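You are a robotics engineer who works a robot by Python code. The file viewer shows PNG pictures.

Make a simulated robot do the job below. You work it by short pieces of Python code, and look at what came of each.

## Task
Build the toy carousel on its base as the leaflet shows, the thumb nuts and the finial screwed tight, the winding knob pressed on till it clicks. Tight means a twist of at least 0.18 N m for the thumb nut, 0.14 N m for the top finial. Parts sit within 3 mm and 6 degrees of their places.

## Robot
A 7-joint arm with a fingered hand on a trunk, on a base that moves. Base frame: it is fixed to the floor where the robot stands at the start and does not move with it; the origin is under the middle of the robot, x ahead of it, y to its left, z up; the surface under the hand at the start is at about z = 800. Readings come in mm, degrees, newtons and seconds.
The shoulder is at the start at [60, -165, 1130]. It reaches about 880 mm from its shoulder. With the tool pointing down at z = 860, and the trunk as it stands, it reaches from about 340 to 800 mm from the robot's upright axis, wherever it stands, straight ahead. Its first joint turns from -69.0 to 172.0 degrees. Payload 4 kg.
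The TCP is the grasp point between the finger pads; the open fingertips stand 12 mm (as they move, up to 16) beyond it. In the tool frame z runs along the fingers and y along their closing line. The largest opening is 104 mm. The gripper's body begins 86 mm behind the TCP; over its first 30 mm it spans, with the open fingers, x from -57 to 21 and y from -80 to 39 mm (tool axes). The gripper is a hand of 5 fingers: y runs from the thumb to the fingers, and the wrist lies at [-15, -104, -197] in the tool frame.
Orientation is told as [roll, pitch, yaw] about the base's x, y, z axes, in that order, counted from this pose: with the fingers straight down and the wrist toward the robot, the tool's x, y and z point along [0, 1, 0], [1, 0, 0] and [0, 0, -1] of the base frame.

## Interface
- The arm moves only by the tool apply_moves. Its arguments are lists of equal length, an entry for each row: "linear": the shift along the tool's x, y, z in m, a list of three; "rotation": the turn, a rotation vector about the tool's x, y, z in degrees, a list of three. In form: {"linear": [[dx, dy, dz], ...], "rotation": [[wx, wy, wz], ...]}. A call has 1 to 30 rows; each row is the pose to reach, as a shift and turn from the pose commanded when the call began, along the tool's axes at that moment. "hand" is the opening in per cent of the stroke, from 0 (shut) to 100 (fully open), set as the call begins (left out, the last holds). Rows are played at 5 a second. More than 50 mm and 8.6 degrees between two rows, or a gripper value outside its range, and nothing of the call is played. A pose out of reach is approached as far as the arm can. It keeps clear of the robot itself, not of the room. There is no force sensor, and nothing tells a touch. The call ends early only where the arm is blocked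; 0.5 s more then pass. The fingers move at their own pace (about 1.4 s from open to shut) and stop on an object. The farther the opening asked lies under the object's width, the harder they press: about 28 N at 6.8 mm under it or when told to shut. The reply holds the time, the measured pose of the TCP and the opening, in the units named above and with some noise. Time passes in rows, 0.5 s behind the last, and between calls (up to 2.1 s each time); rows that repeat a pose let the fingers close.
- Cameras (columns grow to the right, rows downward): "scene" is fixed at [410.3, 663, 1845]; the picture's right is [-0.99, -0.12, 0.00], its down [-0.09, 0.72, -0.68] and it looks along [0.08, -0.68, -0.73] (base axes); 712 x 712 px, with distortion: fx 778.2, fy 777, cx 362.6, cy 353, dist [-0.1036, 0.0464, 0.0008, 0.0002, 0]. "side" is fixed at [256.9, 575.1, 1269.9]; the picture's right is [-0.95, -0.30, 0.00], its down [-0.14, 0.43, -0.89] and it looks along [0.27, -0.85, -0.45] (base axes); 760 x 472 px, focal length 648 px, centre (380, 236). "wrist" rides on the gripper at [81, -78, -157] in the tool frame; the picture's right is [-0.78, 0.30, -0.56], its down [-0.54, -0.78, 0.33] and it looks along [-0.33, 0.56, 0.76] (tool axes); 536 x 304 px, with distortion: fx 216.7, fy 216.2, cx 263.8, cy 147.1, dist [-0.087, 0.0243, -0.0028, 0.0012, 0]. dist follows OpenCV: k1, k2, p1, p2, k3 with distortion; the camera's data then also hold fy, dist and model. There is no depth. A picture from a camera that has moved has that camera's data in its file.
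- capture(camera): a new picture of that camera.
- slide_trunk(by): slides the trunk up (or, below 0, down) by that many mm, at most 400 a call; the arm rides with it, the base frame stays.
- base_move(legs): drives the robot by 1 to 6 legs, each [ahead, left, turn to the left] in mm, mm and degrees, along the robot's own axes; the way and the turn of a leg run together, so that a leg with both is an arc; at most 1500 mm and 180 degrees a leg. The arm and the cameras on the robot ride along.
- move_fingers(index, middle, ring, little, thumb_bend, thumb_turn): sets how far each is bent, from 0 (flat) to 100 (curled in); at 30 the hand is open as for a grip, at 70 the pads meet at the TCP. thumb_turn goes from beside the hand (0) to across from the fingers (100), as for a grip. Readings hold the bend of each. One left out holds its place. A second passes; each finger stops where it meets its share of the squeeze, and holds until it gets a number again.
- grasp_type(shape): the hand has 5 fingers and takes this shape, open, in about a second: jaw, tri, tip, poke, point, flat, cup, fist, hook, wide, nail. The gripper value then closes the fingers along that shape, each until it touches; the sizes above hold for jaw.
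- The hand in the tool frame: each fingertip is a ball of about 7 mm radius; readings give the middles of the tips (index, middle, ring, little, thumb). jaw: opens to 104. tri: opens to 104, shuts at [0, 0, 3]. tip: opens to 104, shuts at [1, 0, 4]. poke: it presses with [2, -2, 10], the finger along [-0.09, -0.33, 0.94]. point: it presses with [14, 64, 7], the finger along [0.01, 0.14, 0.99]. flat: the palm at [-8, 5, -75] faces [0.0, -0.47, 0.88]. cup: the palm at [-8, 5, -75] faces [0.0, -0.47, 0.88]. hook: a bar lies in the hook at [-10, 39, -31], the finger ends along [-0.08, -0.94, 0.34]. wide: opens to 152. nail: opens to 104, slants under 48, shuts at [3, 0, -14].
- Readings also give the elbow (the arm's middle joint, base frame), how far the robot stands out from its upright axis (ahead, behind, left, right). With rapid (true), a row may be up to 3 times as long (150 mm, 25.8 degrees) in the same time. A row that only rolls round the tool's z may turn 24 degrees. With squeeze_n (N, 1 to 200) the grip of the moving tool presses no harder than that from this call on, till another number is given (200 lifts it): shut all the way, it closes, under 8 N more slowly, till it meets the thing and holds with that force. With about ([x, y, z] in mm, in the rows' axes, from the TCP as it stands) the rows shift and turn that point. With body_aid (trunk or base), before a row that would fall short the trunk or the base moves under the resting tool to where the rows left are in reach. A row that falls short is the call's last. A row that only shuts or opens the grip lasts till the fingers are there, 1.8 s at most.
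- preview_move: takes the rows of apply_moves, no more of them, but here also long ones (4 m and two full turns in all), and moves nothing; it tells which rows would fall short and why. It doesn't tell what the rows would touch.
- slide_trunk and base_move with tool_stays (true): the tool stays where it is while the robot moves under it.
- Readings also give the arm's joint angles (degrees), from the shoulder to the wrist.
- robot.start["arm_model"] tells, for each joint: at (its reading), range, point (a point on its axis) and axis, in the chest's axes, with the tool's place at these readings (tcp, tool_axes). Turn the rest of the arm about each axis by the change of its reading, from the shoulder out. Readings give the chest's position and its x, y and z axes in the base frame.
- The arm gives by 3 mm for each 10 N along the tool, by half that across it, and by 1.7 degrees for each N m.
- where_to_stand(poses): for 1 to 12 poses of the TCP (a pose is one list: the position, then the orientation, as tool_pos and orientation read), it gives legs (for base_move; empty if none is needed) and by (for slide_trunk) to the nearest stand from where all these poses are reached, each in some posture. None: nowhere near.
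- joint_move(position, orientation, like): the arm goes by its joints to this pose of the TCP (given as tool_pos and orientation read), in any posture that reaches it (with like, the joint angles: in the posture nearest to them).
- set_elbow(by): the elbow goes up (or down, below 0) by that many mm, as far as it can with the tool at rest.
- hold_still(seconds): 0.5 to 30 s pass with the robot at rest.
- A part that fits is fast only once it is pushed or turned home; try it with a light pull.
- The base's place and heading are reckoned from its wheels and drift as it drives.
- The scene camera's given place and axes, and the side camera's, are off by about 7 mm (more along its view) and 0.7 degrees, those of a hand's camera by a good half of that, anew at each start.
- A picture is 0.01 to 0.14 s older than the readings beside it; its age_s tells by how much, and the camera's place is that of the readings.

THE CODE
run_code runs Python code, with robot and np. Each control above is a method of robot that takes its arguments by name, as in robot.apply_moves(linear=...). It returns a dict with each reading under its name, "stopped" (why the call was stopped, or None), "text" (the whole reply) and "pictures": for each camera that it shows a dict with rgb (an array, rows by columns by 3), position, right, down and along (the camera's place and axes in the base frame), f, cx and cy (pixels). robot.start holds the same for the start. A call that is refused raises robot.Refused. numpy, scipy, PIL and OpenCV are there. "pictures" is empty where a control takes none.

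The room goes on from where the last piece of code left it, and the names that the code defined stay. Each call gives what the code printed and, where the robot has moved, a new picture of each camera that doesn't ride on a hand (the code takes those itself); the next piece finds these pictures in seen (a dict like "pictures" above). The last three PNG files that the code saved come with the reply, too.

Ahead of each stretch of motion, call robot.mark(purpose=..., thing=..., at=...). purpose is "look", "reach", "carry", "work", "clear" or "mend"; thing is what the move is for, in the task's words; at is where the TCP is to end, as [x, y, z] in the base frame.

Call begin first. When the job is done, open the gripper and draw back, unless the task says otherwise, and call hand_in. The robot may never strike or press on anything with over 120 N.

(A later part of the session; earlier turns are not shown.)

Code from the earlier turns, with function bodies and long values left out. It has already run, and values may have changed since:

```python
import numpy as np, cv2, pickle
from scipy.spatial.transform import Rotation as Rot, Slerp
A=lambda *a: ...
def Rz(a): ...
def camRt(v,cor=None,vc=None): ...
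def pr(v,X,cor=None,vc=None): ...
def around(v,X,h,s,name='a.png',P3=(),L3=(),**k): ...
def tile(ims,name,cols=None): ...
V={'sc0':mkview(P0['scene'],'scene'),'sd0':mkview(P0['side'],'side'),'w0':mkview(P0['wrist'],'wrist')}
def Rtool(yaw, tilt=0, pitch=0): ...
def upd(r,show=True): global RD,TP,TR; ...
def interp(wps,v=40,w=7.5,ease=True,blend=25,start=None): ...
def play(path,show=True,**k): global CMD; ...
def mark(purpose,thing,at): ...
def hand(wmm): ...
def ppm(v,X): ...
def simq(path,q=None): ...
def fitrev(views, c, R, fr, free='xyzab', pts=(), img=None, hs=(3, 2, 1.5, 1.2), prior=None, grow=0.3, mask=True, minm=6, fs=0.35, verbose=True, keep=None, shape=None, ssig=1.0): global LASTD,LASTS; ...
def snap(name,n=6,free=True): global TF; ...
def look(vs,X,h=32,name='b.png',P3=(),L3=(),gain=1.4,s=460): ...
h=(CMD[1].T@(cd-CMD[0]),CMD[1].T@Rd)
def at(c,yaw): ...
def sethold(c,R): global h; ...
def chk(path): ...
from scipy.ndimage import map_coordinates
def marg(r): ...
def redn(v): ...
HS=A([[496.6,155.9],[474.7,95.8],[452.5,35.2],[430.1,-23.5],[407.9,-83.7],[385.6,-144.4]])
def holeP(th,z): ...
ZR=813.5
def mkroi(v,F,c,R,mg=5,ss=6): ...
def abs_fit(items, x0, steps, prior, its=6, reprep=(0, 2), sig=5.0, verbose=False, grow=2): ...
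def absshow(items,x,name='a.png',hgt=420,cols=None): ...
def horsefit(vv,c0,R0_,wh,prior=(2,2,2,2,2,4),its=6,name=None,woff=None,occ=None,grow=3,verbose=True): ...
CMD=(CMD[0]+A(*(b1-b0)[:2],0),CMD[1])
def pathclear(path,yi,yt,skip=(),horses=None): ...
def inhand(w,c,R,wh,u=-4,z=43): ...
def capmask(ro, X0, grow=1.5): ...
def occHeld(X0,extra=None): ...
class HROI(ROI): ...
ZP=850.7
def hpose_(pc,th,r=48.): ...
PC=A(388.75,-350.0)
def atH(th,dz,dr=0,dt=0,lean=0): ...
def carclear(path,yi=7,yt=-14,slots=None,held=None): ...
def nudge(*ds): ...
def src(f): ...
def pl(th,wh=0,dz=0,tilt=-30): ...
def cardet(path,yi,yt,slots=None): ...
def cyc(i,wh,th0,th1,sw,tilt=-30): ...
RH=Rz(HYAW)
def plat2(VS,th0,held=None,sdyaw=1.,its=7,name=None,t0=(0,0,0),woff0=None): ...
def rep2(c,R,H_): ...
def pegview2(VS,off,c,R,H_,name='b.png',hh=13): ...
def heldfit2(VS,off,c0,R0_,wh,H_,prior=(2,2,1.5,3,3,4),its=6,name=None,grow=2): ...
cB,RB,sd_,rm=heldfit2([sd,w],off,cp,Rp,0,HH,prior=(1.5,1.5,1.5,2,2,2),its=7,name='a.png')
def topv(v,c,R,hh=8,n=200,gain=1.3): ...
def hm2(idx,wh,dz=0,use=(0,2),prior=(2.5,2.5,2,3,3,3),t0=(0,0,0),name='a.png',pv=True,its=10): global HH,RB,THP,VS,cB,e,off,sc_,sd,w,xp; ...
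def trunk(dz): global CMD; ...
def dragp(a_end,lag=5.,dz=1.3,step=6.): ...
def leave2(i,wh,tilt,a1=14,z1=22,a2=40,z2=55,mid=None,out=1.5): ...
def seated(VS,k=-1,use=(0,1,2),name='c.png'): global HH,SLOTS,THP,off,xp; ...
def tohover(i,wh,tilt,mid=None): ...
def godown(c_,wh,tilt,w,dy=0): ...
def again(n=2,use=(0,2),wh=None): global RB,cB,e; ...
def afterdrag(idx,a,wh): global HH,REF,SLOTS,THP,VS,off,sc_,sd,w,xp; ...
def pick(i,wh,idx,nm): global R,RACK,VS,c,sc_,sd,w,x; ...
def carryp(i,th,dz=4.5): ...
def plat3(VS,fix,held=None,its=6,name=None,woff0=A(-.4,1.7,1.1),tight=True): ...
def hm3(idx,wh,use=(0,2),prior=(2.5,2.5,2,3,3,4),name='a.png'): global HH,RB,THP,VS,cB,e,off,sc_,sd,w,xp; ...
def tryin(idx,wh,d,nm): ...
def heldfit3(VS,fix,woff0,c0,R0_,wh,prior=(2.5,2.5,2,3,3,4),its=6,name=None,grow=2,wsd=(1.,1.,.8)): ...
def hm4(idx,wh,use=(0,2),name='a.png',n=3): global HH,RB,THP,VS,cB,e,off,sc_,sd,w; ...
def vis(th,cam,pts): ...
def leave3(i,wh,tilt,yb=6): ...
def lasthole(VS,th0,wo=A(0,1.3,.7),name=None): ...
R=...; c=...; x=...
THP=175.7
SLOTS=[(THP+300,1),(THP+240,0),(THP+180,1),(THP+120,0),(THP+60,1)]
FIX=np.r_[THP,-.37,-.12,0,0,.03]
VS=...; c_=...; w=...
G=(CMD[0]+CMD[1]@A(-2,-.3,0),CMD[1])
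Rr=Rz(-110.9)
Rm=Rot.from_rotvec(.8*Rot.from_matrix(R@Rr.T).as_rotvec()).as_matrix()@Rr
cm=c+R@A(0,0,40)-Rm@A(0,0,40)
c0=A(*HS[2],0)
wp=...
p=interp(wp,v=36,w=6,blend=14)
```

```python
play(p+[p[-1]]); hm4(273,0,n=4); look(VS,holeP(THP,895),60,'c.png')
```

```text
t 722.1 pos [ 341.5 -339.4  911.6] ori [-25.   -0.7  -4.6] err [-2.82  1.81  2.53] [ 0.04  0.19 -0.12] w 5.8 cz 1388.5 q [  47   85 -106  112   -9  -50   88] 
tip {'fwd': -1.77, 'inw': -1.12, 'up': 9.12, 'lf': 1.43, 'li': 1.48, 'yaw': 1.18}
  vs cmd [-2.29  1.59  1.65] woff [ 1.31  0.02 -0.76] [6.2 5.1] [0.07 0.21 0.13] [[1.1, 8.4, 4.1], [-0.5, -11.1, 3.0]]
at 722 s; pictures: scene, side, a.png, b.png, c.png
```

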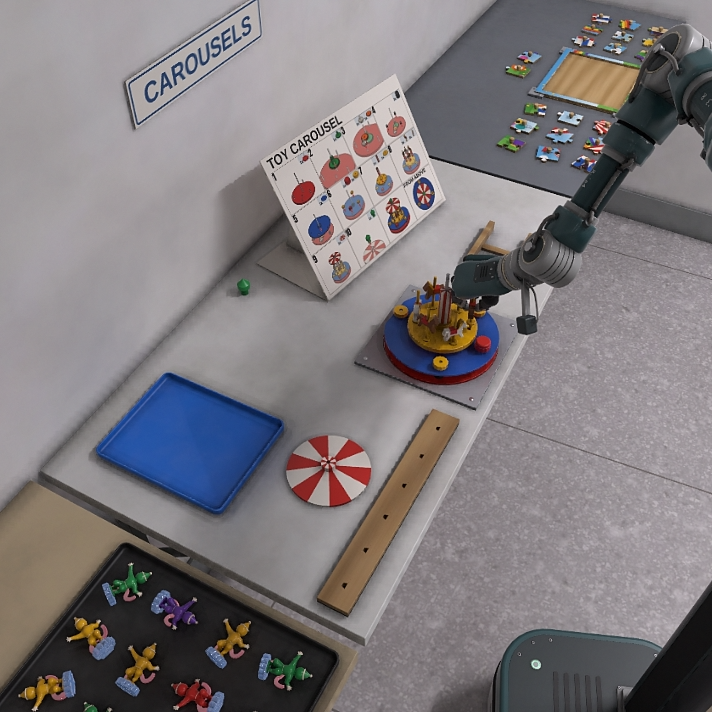

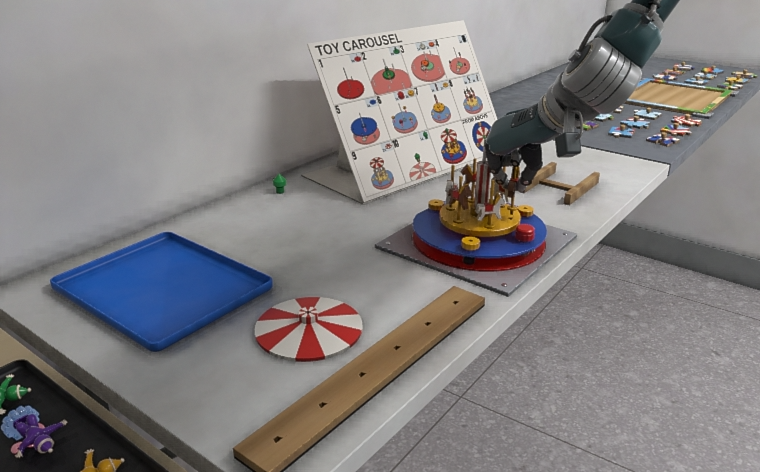

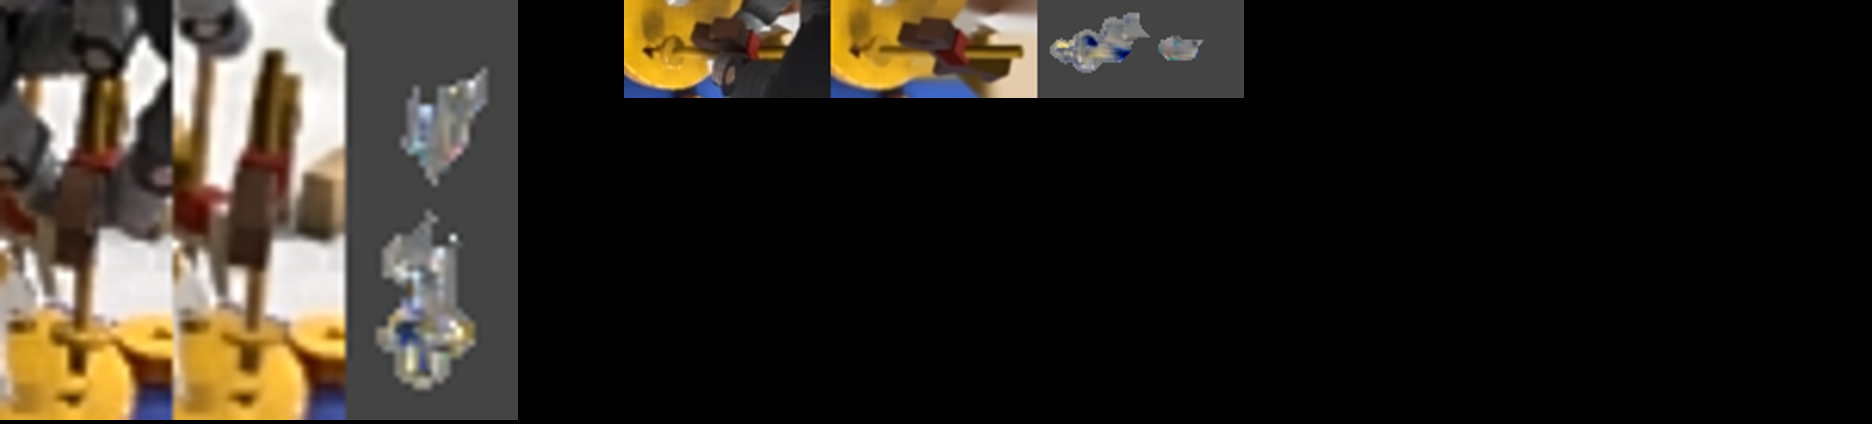

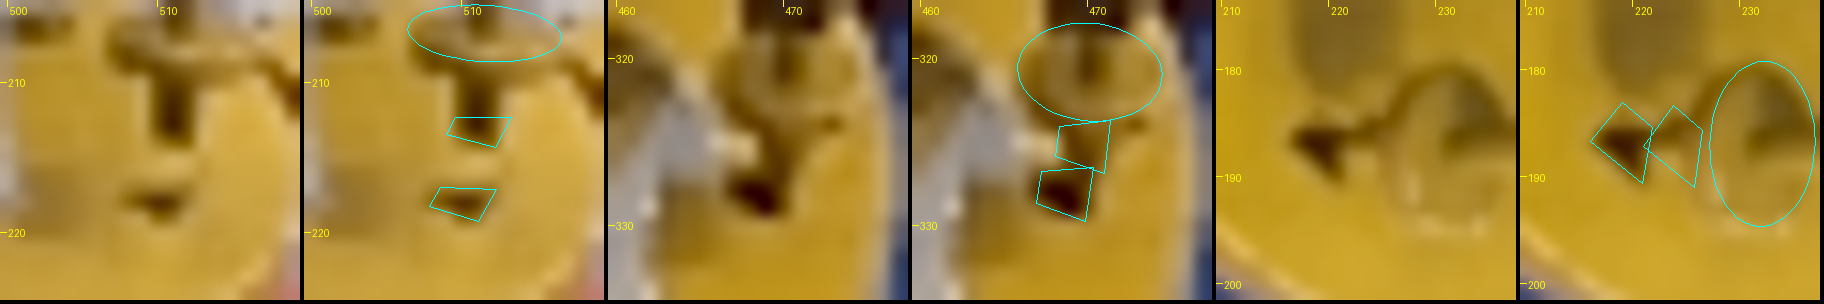

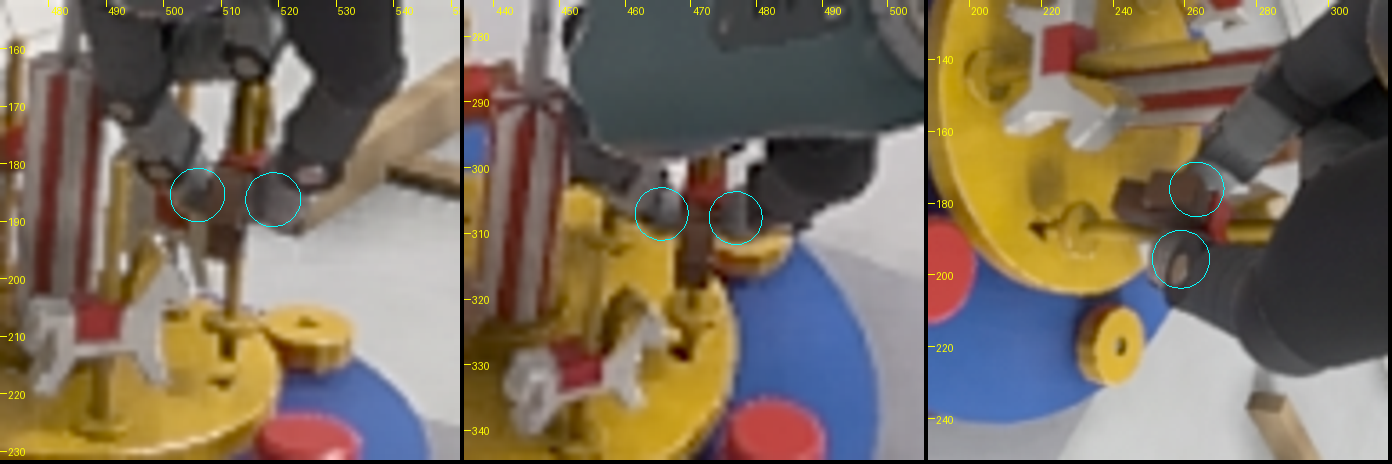

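```python
Rh=Rz(THP+90); sethold(cB,RB)
def atH2(th,dz,dr=0,dt=0,li=0,lf=0):
    c,R=hpose_(A(*PC,ZP)+A(FIX[1],FIX[2],FIX[5]),th,48+dr); Rl=R@Rot.from_euler('xy',[-li,lf],degrees=True).as_matrix(); tip=c+R@A(dt,0,0)+A(0,0,dz); Rt=Rl@h[1].T; return (tip+Rl@A(0,0,8.6)-Rt@h[0],Rt)
T=atH2(THP,3,.2,0,1.5,1.4); p=interp([T],v=4,w=2.5); print(len(p),carclear(p,8.4,-11.5,held=0)); play(p+[T]); hm4(274,0,n=4)
```

```text
3 [7, 4, 3]
t 723.1 pos [ 342.2 -341.9  904.4] ori [-25.3  -0.6  -5.6] err [-3.01  1.2   1.46] [-0.19  0.27  0.06] w 5.8 cz 1388.5 q [  47   84 -106  111   -9  -51   89] 
tip {'fwd': 1.22, 'inw': 0.14, 'up': 2.09, 'lf': 1.45, 'li': 1.21, 'yaw': -0.35}
  vs cmd [ 0.21 -1.24 -0.91] woff [0.63 1.84 0.73] [7.5 5.3] [0.08 0.27 0.17] [[1.1, 8.4, 4.1], [-0.5, -11.1, 3.0]]
at 723 s; pictures: scene, side, a.png, b.png
```

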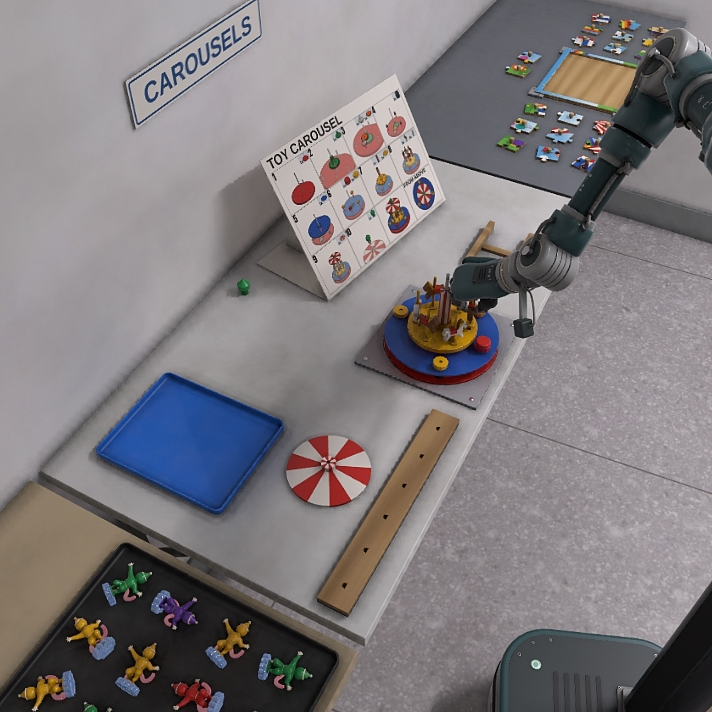

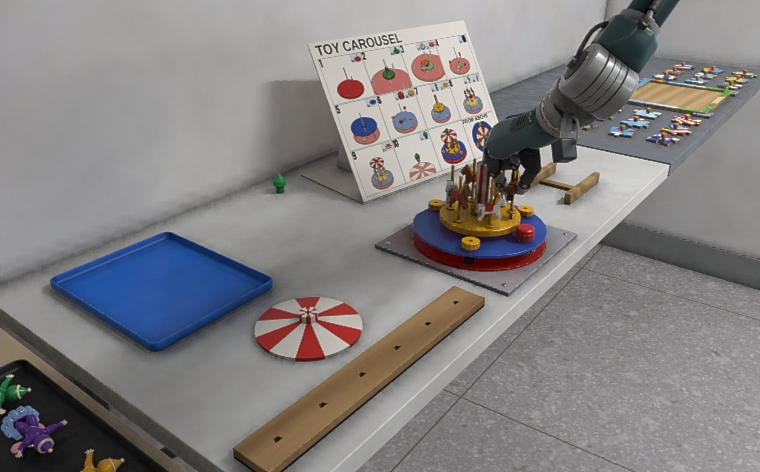

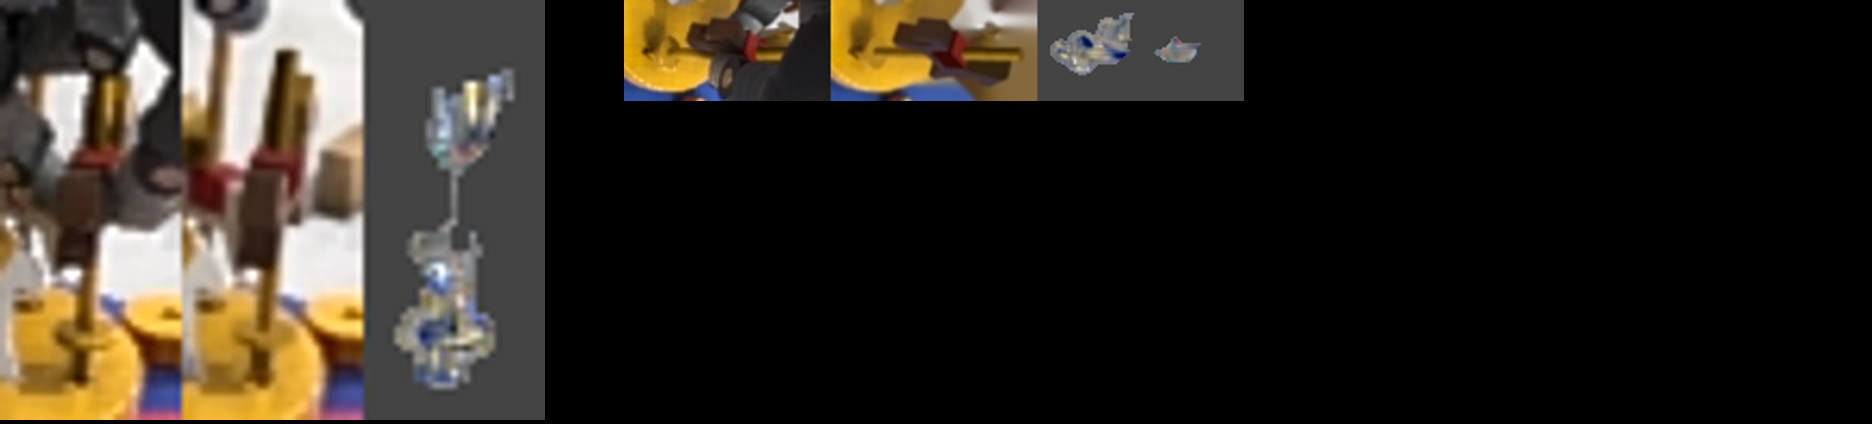

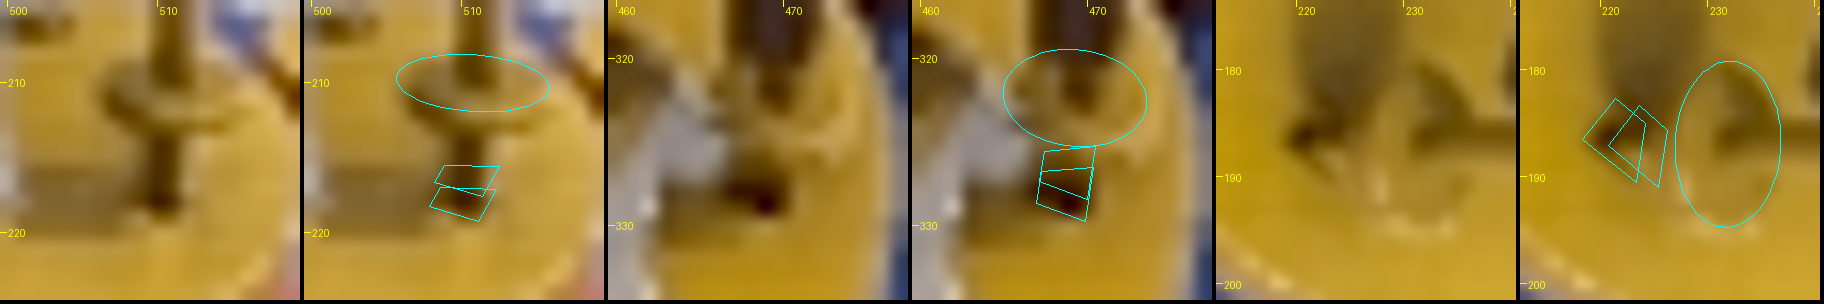

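```python
sethold(cB,RB); d=(-.5,.45,0); nudge(d,d,d); hm4(275,0,n=4)
```

```text
t 723.7 pos [ 342.  -342.1  905.1] ori [-25.3  -0.6  -5.6] err [-3.7   0.53  2.16] [-0.19  0.27  0.06] w 5.8 cz 1388.5 q [  47   84 -106  111   -8  -51   89] 
tip {'fwd': 0.73, 'inw': 0.75, 'up': 2.51, 'lf': 1.24, 'li': 1.25, 'yaw': -0.3}
  vs cmd [0.17 0.   0.42] woff [0.65 1.32 0.34] [6.9 5. ] [0.08 0.23 0.17] [[1.1, 8.4, 4.1], [-0.5, -11.1, 3.0]]
at 724 s; pictures: scene, side, a.png, b.png
```

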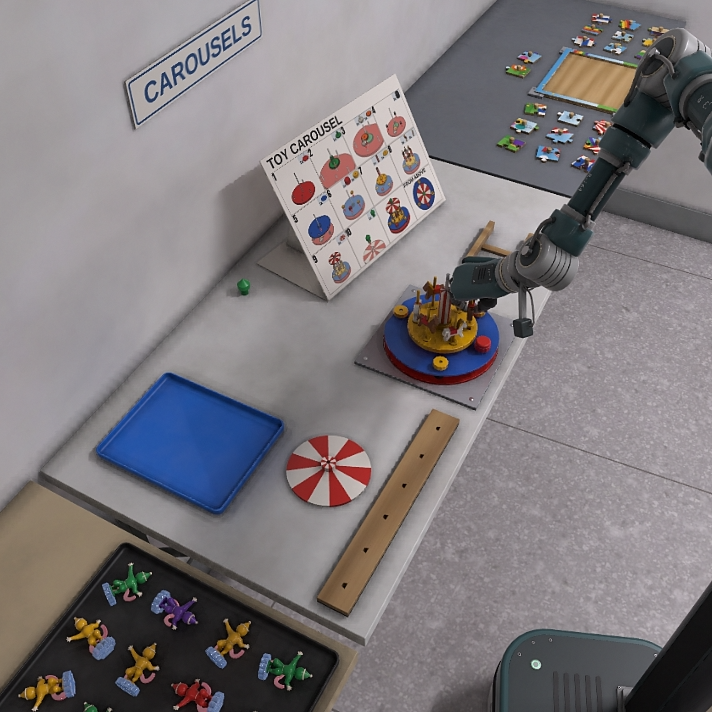

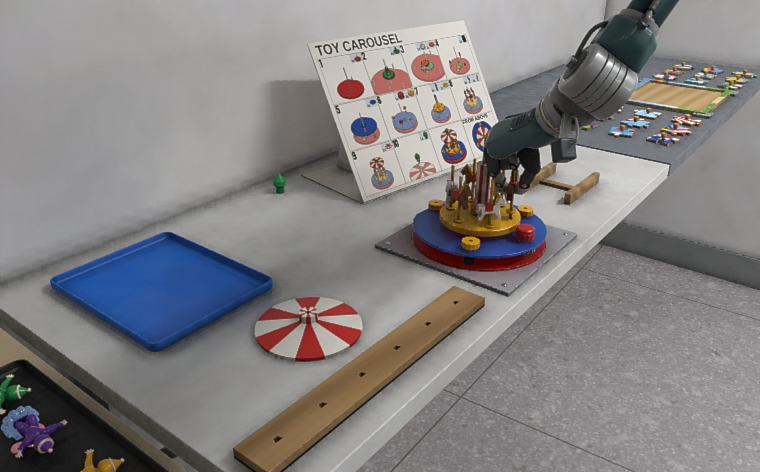

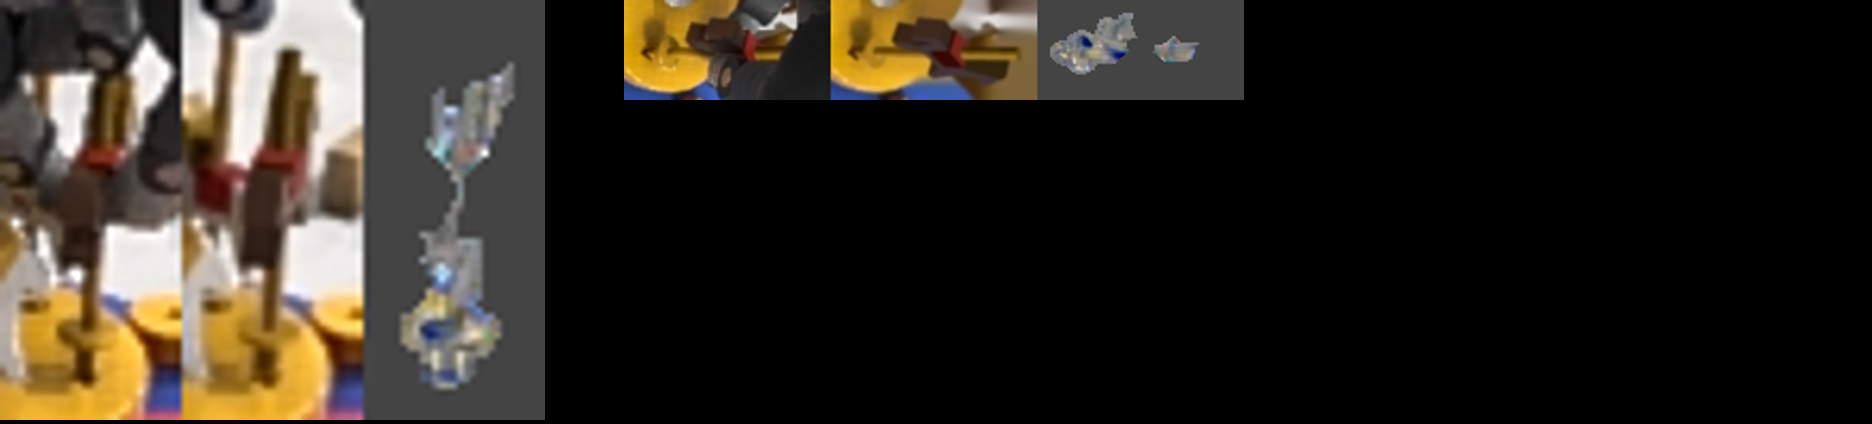

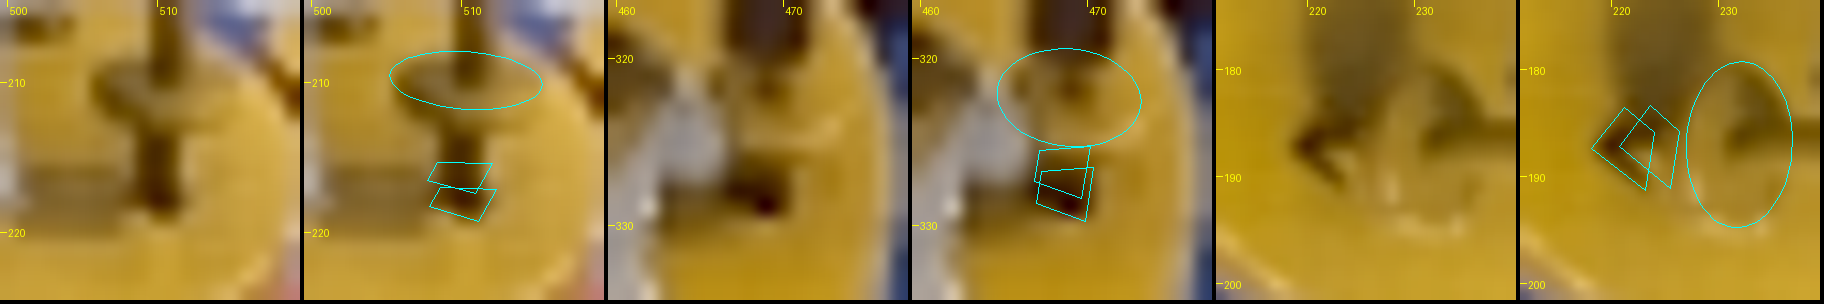

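```python
sethold(cB,RB); mark('work','brown horse',CMD[0]+A(0,0,-11)); trunk(-4.7); hm4(276,0,n=3)
tile([around(V[k],A(*PC,880),52,6,ret=True,gain=1.2) for k in ('sd275','sd276')],'c.png')
```

```text
t 724.5 pos [ 342.6 -341.8  899. ] ori [-25.3  -0.7  -5.6] err [-3.1   0.83  0.76] [-0.2   0.17  0.06] w 5.8 cz 1386.6 q [  50   83 -109  110   -9  -51   90] 
tip {'fwd': 1.78, 'inw': 1.89, 'up': -3.12, 'lf': 1.56, 'li': 0.31, 'yaw': -0.2}
  vs cmd [ 0.91 -1.17 -0.94] woff [0.72 2.27 0.47] [6.2 5.5] [0.09 0.24 0.18] [[1.1, 8.4, 4.1], [-0.5, -11.1, 3.0]]
at 724 s; pictures: scene, side, a.png, b.png, c.png
```

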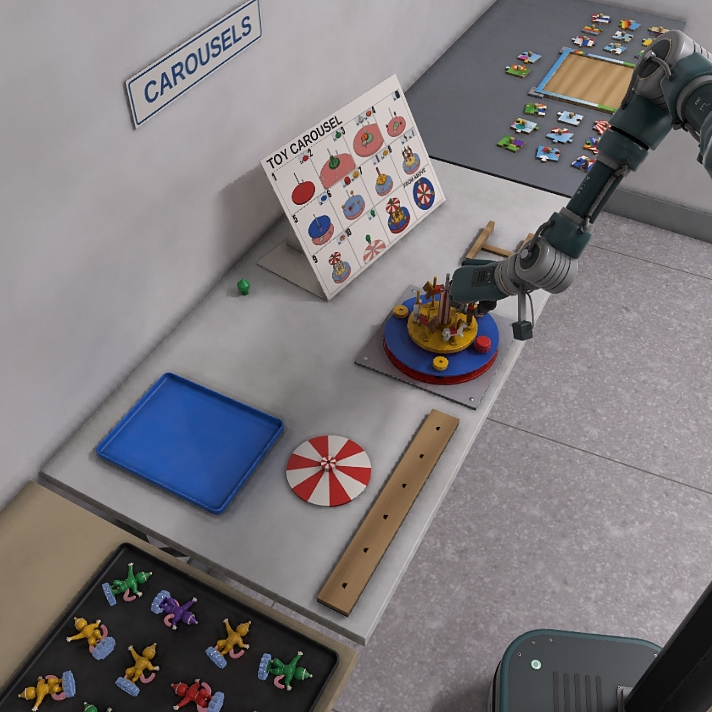

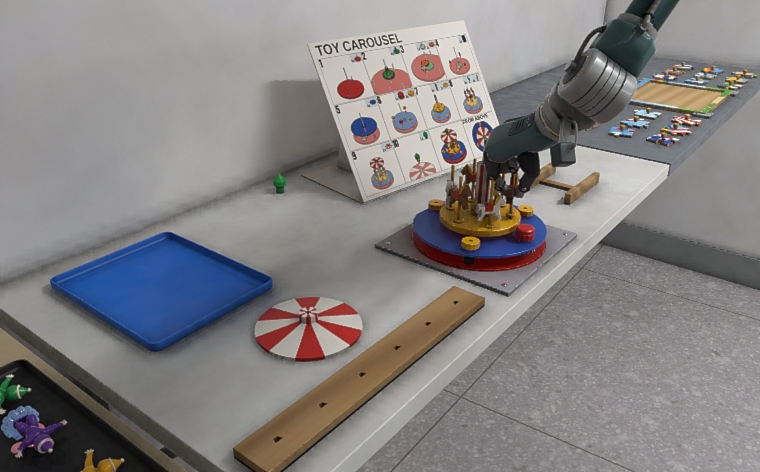

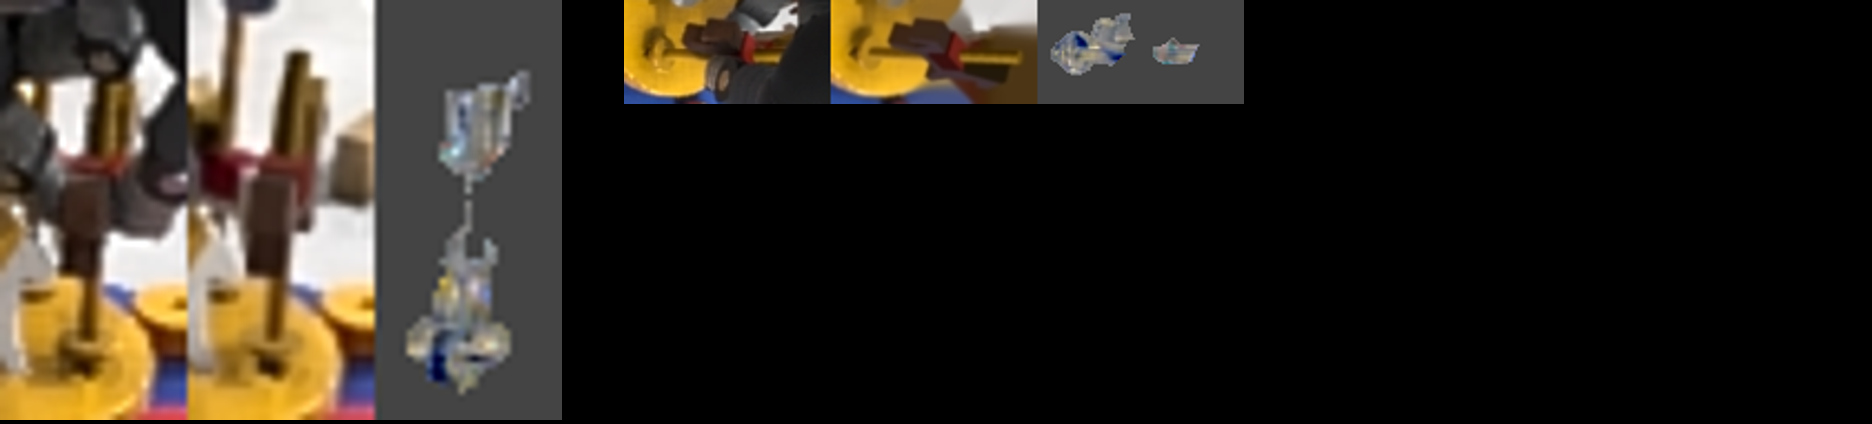

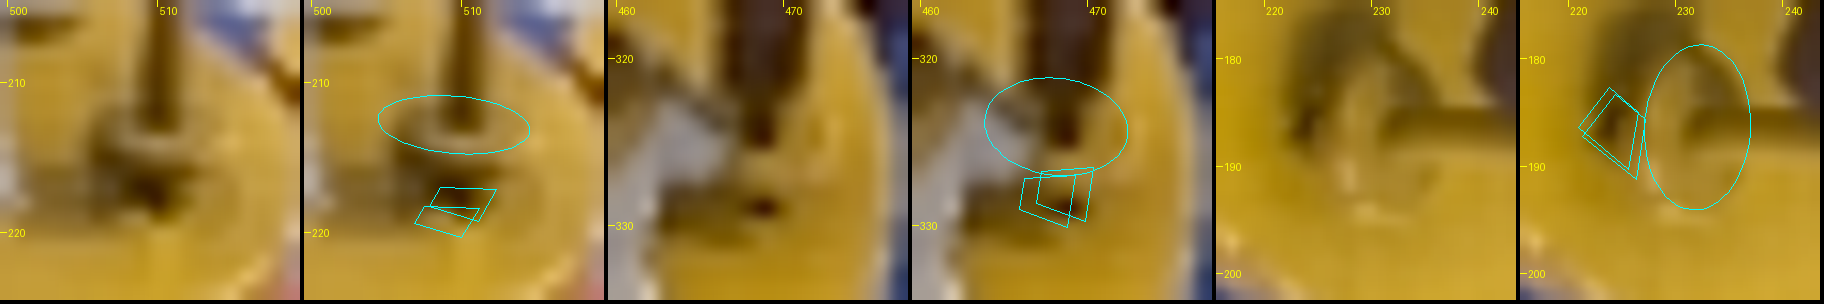

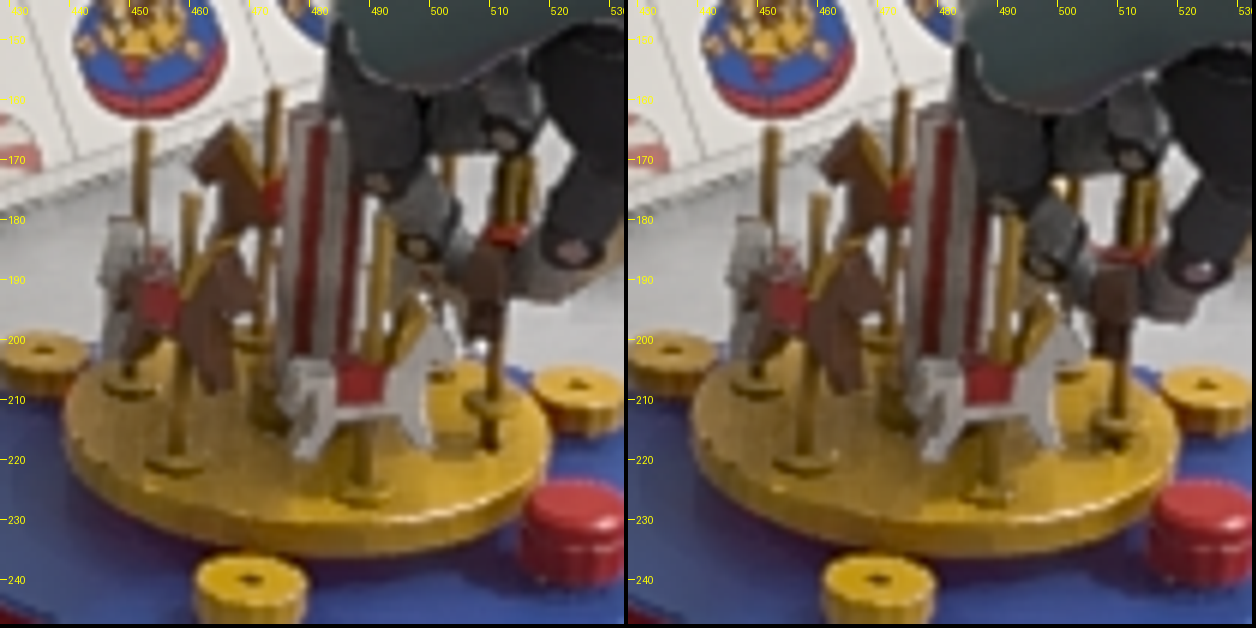

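```python
sl=[SLOTS[0],SLOTS[-1],(THP,0)]; Ta=(TP.copy(),TR.copy())
for dz in (0,-4,-5.5): cardet([(Ta[0]+A(0,0,dz),Ta[1])],8.4,-11.1,slots=sl[:2])
print('open'); 
for out in (0,1.5): cardet([(Ta[0]+Rh@A(0,-out,-5),Ta[1])],15,-16.5,slots=sl)
print('rise'); cardet([(Ta[0]+Rh@A(-.15*z,-1-.1*z,-5+z),Ta[1]) for z in (4,8,14,22,32,45,60)],15,-16.5,slots=sl)
```

```text
[ 343. -342.  899.] {'col': (8.4, 'M', 99), 'axle': (11.4, 'R', 99), 'h475': (6.7, 'I', 46), 'h235': (26.7, 'I', 0)}
[ 343. -342.  895.] {'col': (8.1, 'M', 99), 'axle': (10.9, 'R', 99), 'h475': (4.7, 'I', 49), 'h235': (26.0, 'I', 0)}
[ 343. -342.  894.] {'col': (8.1, 'M', 99), 'axle': (10.7, 'R', 99), 'h475': (3.9, 'I', 52), 'h235': (25.8, 'I', 0)}
open
[ 343. -342.  894.] {'col': (5.8, 'I', 23), 'axle': (10.7, 'R', 99), 'h475': (5.4, 'I', 50), 'h235': (26.4, 'I', 0), 'h175': (2.1, 'T', 0)}
[ 341. -342.  894.] {'col': (7.0, 'I', 26), 'axle': (12.1, 'R', 99), 'h475': (4.8, 'I', 50), 'h235': (26.1, 'I', 0), 'h175': (2.7, 'I', 0)}
rise
[ 341. -341.  898.] {'col': (7.3, 'I', 23), 'axle': (12.8, 'R', 99), 'h475': (6.5, 'I', 48), 'h235': (27.4, 'I', 0), 'h175': (2.8, 'I', 0)}
[ 341. -340.  902.] {'col': (8.0, 'I', 23), 'axle': (13.9, 'R', 99), 'h475': (8.0, 'I', 42), 'h235': (29.0, 'I', 0), 'h175': (2.4, 'I', 0)}
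[ 340. -340.  908.] {'col': (9.0, 'I', 23), 'axle': (15.6, 'R', 99), 'h475': (10.3, 'I', 37), 'h235': (32.0, 'I', 0), 'h175': (3.3, 'I', 0)}
[ 340. -338.  916.] {'col': (10.4, 'I', 23), 'axle': (18.2, 'R', 99), 'h475': (13.3, 'I', 31), 'h235': (37.1, 'I', 0), 'h175': (5.7, 'I', 0)}
[ 339. -337.  926.] {'col': (12.2, 'I', 17), 'axle': (20.1, 'I', 20), 'h475': (17.6, 'I', 23), 'h235': (42.6, 'I', 0), 'h175': (5.7, 'I', 0)}
[ 338. -335.  939.] {'col': (17.0, 'I', 14), 'axle': (22.3, 'I', 20), 'h475': (23.9, 'I', 11), 'h235': (46.1, 'I', 0), 'h175': (10.5, 'I', 0)}
[ 336. -332.  954.] {'col': (26.8, 'I', 3), 'axle': (24.8, 'I', 17), 'h475': (32.5, 'I', 0), 'h235': (53.5, 'I', 0), 'h175': (23.1, 'I', 0)}
at 724 s; pictures: none, as the robot has not moved
```

```python
trunk(-4.8); VS=snap(277); sd,sc_,w=VS
look(VS,holeP(THP,865),30,'a.png')
CN=A(549.9,-43.4,815)
tile([around(V[k],CN,int(78*ppm(V[k],CN)),600/(2*int(78*ppm(V[k],CN))),ret=True) for k in ('sd277','sc277','w272')],'b.png')
print([k for k in V if k[0]=='w' and (camRt(V[k])[0].T@(CN-camRt(V[k])[1]))[2]>50 and np.linalg.norm(camRt(V[k])[1]-CN)<330])
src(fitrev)
```

```text
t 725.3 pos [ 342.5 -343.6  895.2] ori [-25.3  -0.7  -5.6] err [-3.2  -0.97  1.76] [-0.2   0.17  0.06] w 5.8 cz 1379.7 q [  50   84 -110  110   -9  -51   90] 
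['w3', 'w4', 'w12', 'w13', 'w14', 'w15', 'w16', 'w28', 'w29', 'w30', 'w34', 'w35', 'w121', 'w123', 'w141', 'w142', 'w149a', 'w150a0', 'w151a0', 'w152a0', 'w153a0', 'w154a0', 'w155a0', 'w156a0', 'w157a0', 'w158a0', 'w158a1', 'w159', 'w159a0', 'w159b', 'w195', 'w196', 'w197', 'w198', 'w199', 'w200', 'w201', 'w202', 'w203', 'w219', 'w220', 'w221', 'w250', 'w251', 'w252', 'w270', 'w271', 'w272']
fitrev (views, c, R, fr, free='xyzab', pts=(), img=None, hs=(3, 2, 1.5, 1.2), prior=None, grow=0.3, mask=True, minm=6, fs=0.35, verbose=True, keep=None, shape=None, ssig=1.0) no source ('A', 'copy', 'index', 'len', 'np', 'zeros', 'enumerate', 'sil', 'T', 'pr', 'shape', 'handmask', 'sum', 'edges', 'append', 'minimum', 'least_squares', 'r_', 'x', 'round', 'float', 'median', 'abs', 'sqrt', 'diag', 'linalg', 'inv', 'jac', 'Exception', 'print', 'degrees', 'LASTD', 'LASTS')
at 725 s; pictures: scene, side, a.png, b.png
```

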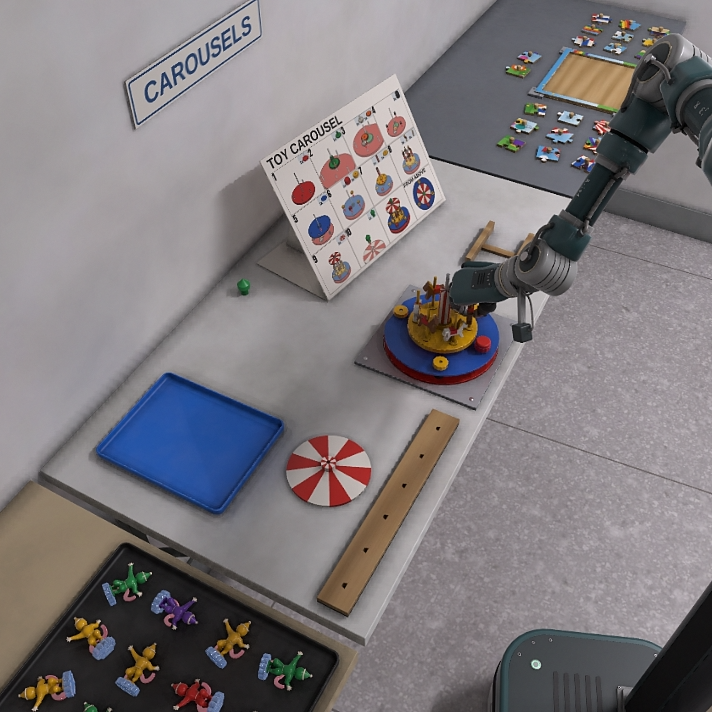

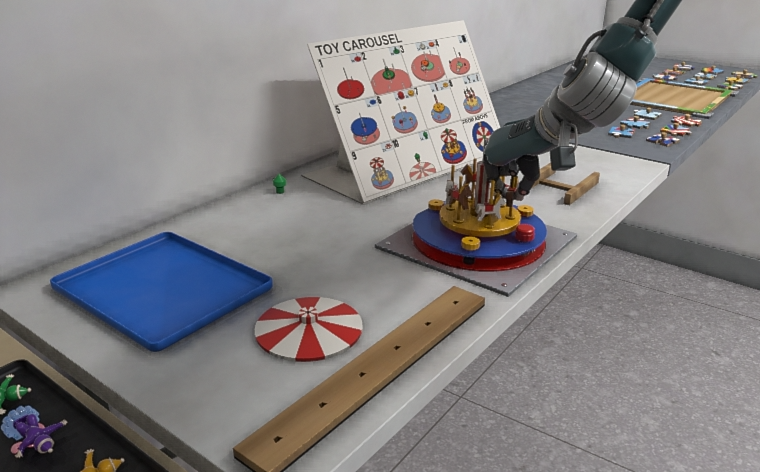

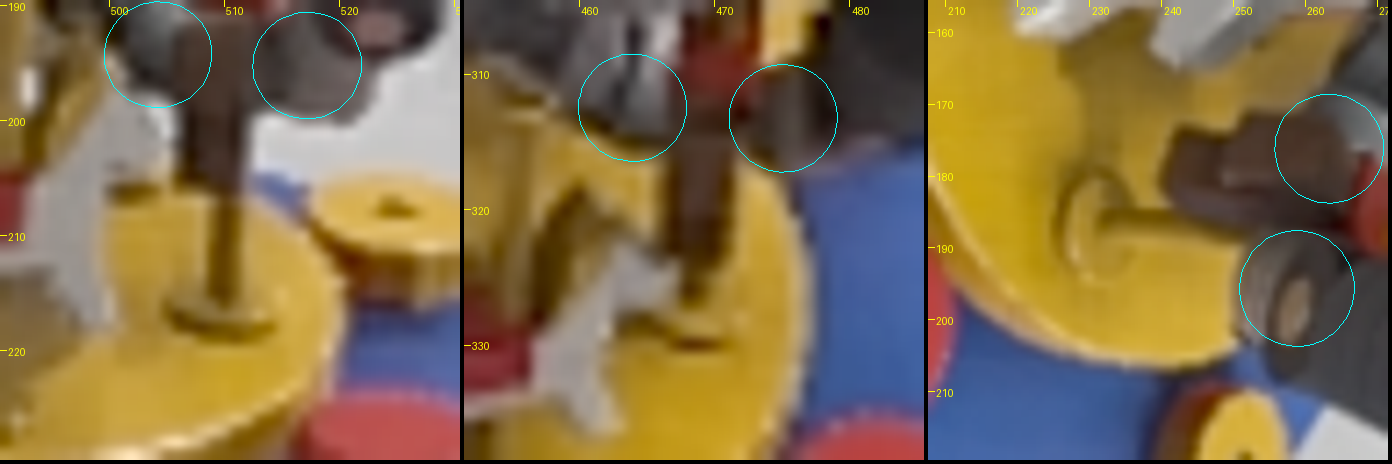

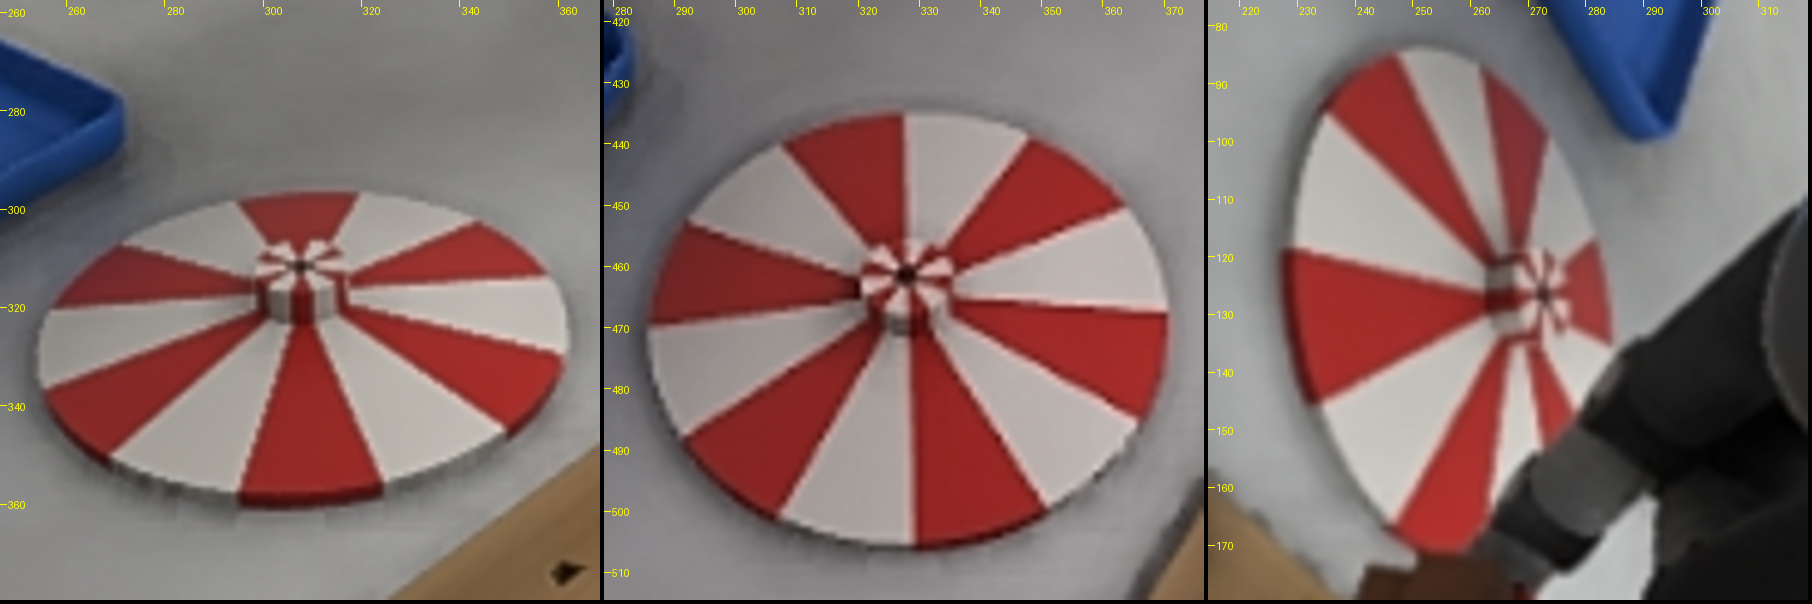

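```python
def canmesh(s,sub=4,under=False):
    Rr,t,z1,rh,z2,rb=s; F=[]; n=12*sub; a=np.arange(n+1)*2*np.pi/n; cs=np.c_[np.cos(a),np.sin(a)]; P=lambda r,i,z:np.r_[r*cs[i],z]
    nc=A(z1-t,Rr-rh); nc/=np.linalg.norm(nc)
    for i in range(n):
        k=(i//sub)%2; m=(cs[i]+cs[i+1]); m/=np.linalg.norm(m)
        F.append((np.array([P(Rr,i,t),P(Rr,i+1,t),P(rh,i+1,z1),P(rh,i,z1)]),np.r_[m*nc[0],nc[1]],k))
        F.append((np.array([P(Rr,i,0),P(Rr,i+1,0),P(Rr,i+1,t),P(Rr,i,t)]),np.r_[m,0],2+k))
    for j in range(12):
        i0=j*sub; k=j%2
        for i1,i2 in ((i0,i0+sub//2),(i0+sub//2,i0+sub)):
            m=cs[i1]+cs[i2]; m/=np.linalg.norm(m); F.append((np.array([P(rh,i1,z1-.3),P(rh,i2,z1-.3),P(rh,i2,z2),P(rh,i1,z2)]),np.r_[m,0],4+k))
        F.append((np.array([P(rb,i0,z2),P(rh,i0,z2),P(rh,i0+sub//2,z2),P(rh,i0+sub,z2),P(rb,i0+sub,z2)]),A(0,0,1.),6+k))
    F.append((np.array([P(rb,i,z2) for i in range(0,n,sub)]),A(0,0,1.),8)); return F
def canphase(v,c,R=np.eye(3),z=10,r=40):
    a=np.radians(np.arange(0,360,1.)); X=c+np.c_[r*np.cos(a),r*np.sin(a),np.full(360,z)]@R.T; U=pr(v,X); y=map_coordinates(redn(v),[U[:,1],U[:,0]],order=1)
    return (np.degrees(np.angle((y*np.exp(6j*a)).sum()))/6-15)%60
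CS=A(67,4,15,11.5,25,3.); c0=A(549.9,-43.4,801); ph=canphase(V['sc277'],c0); print(ph,canphase(V['sd277'],c0))
vv=[V[k] for k in ('sd277','sc277','w272','w252','w203')]; items=[]
nv=3; x0=np.r_[0,0,0,ph,CS,np.zeros(3*nv)]
for k,v in enumerate(vv):
    def fn(x,k=k): return canmesh(x[4:10]),c0+x[:3]+(x[10+3*(k-2):13+3*(k-2)] if k>1 else 0),Rz(x[3])
    ro=mkroi(v,*fn(x0),6,ss=4)
    oc=(lambda ro:np.zeros(ro.im.shape[:2],bool)) if k<2 else (lambda ro:cv2.dilate((capmask(ro,c0)|((ro.im[...,0]<60)&(np.abs(ro.im[...,1]-127.5)<22))|((ro.im[...,2]<108)&(ro.im[...,1]<165))).astype(np.uint8),np.ones((5,5)))>0)
    items.append((ro,fn,list(range(10))+([10+3*(k-2)+j for j in range(3)] if k>1 else []),oc))
import time; t0=time.time()
x,sd_,rm=abs_fit(items,x0,np.r_[.4,.4,.4,.4,np.full(6,.4),np.full(3*nv,.4)],(x0,np.r_[2,2,1,3,np.full(6,2.),np.full(3*nv,1.5)]),its=7,reprep=(0,2,4),grow=3)
print(np.round(c0+x[:3],2),round(x[3],2),np.round(x[4:10],2),np.round(x[10:],1),np.round(sd_[:10],2),np.round(rm,1),time.time()-t0); absshow(items,x,'a.png',hgt=300)
```

```text
39.78341715405399 39.74395771993421
[549.94 -43.36 801.04] 39.81 [68.    4.79 14.97 11.95 24.98  3.27] [ 0.1  1.2  0.1  0.6  0.9 -0.6  0.3  0.4 -0.1] [0.01 0.02 0.03 0.01 0.01 0.02 0.03 0.02 0.03 0.06] [3.5 3.3 3.  3.4 4.2] 78.05277872085571
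at 725 s; pictures: a.png
```

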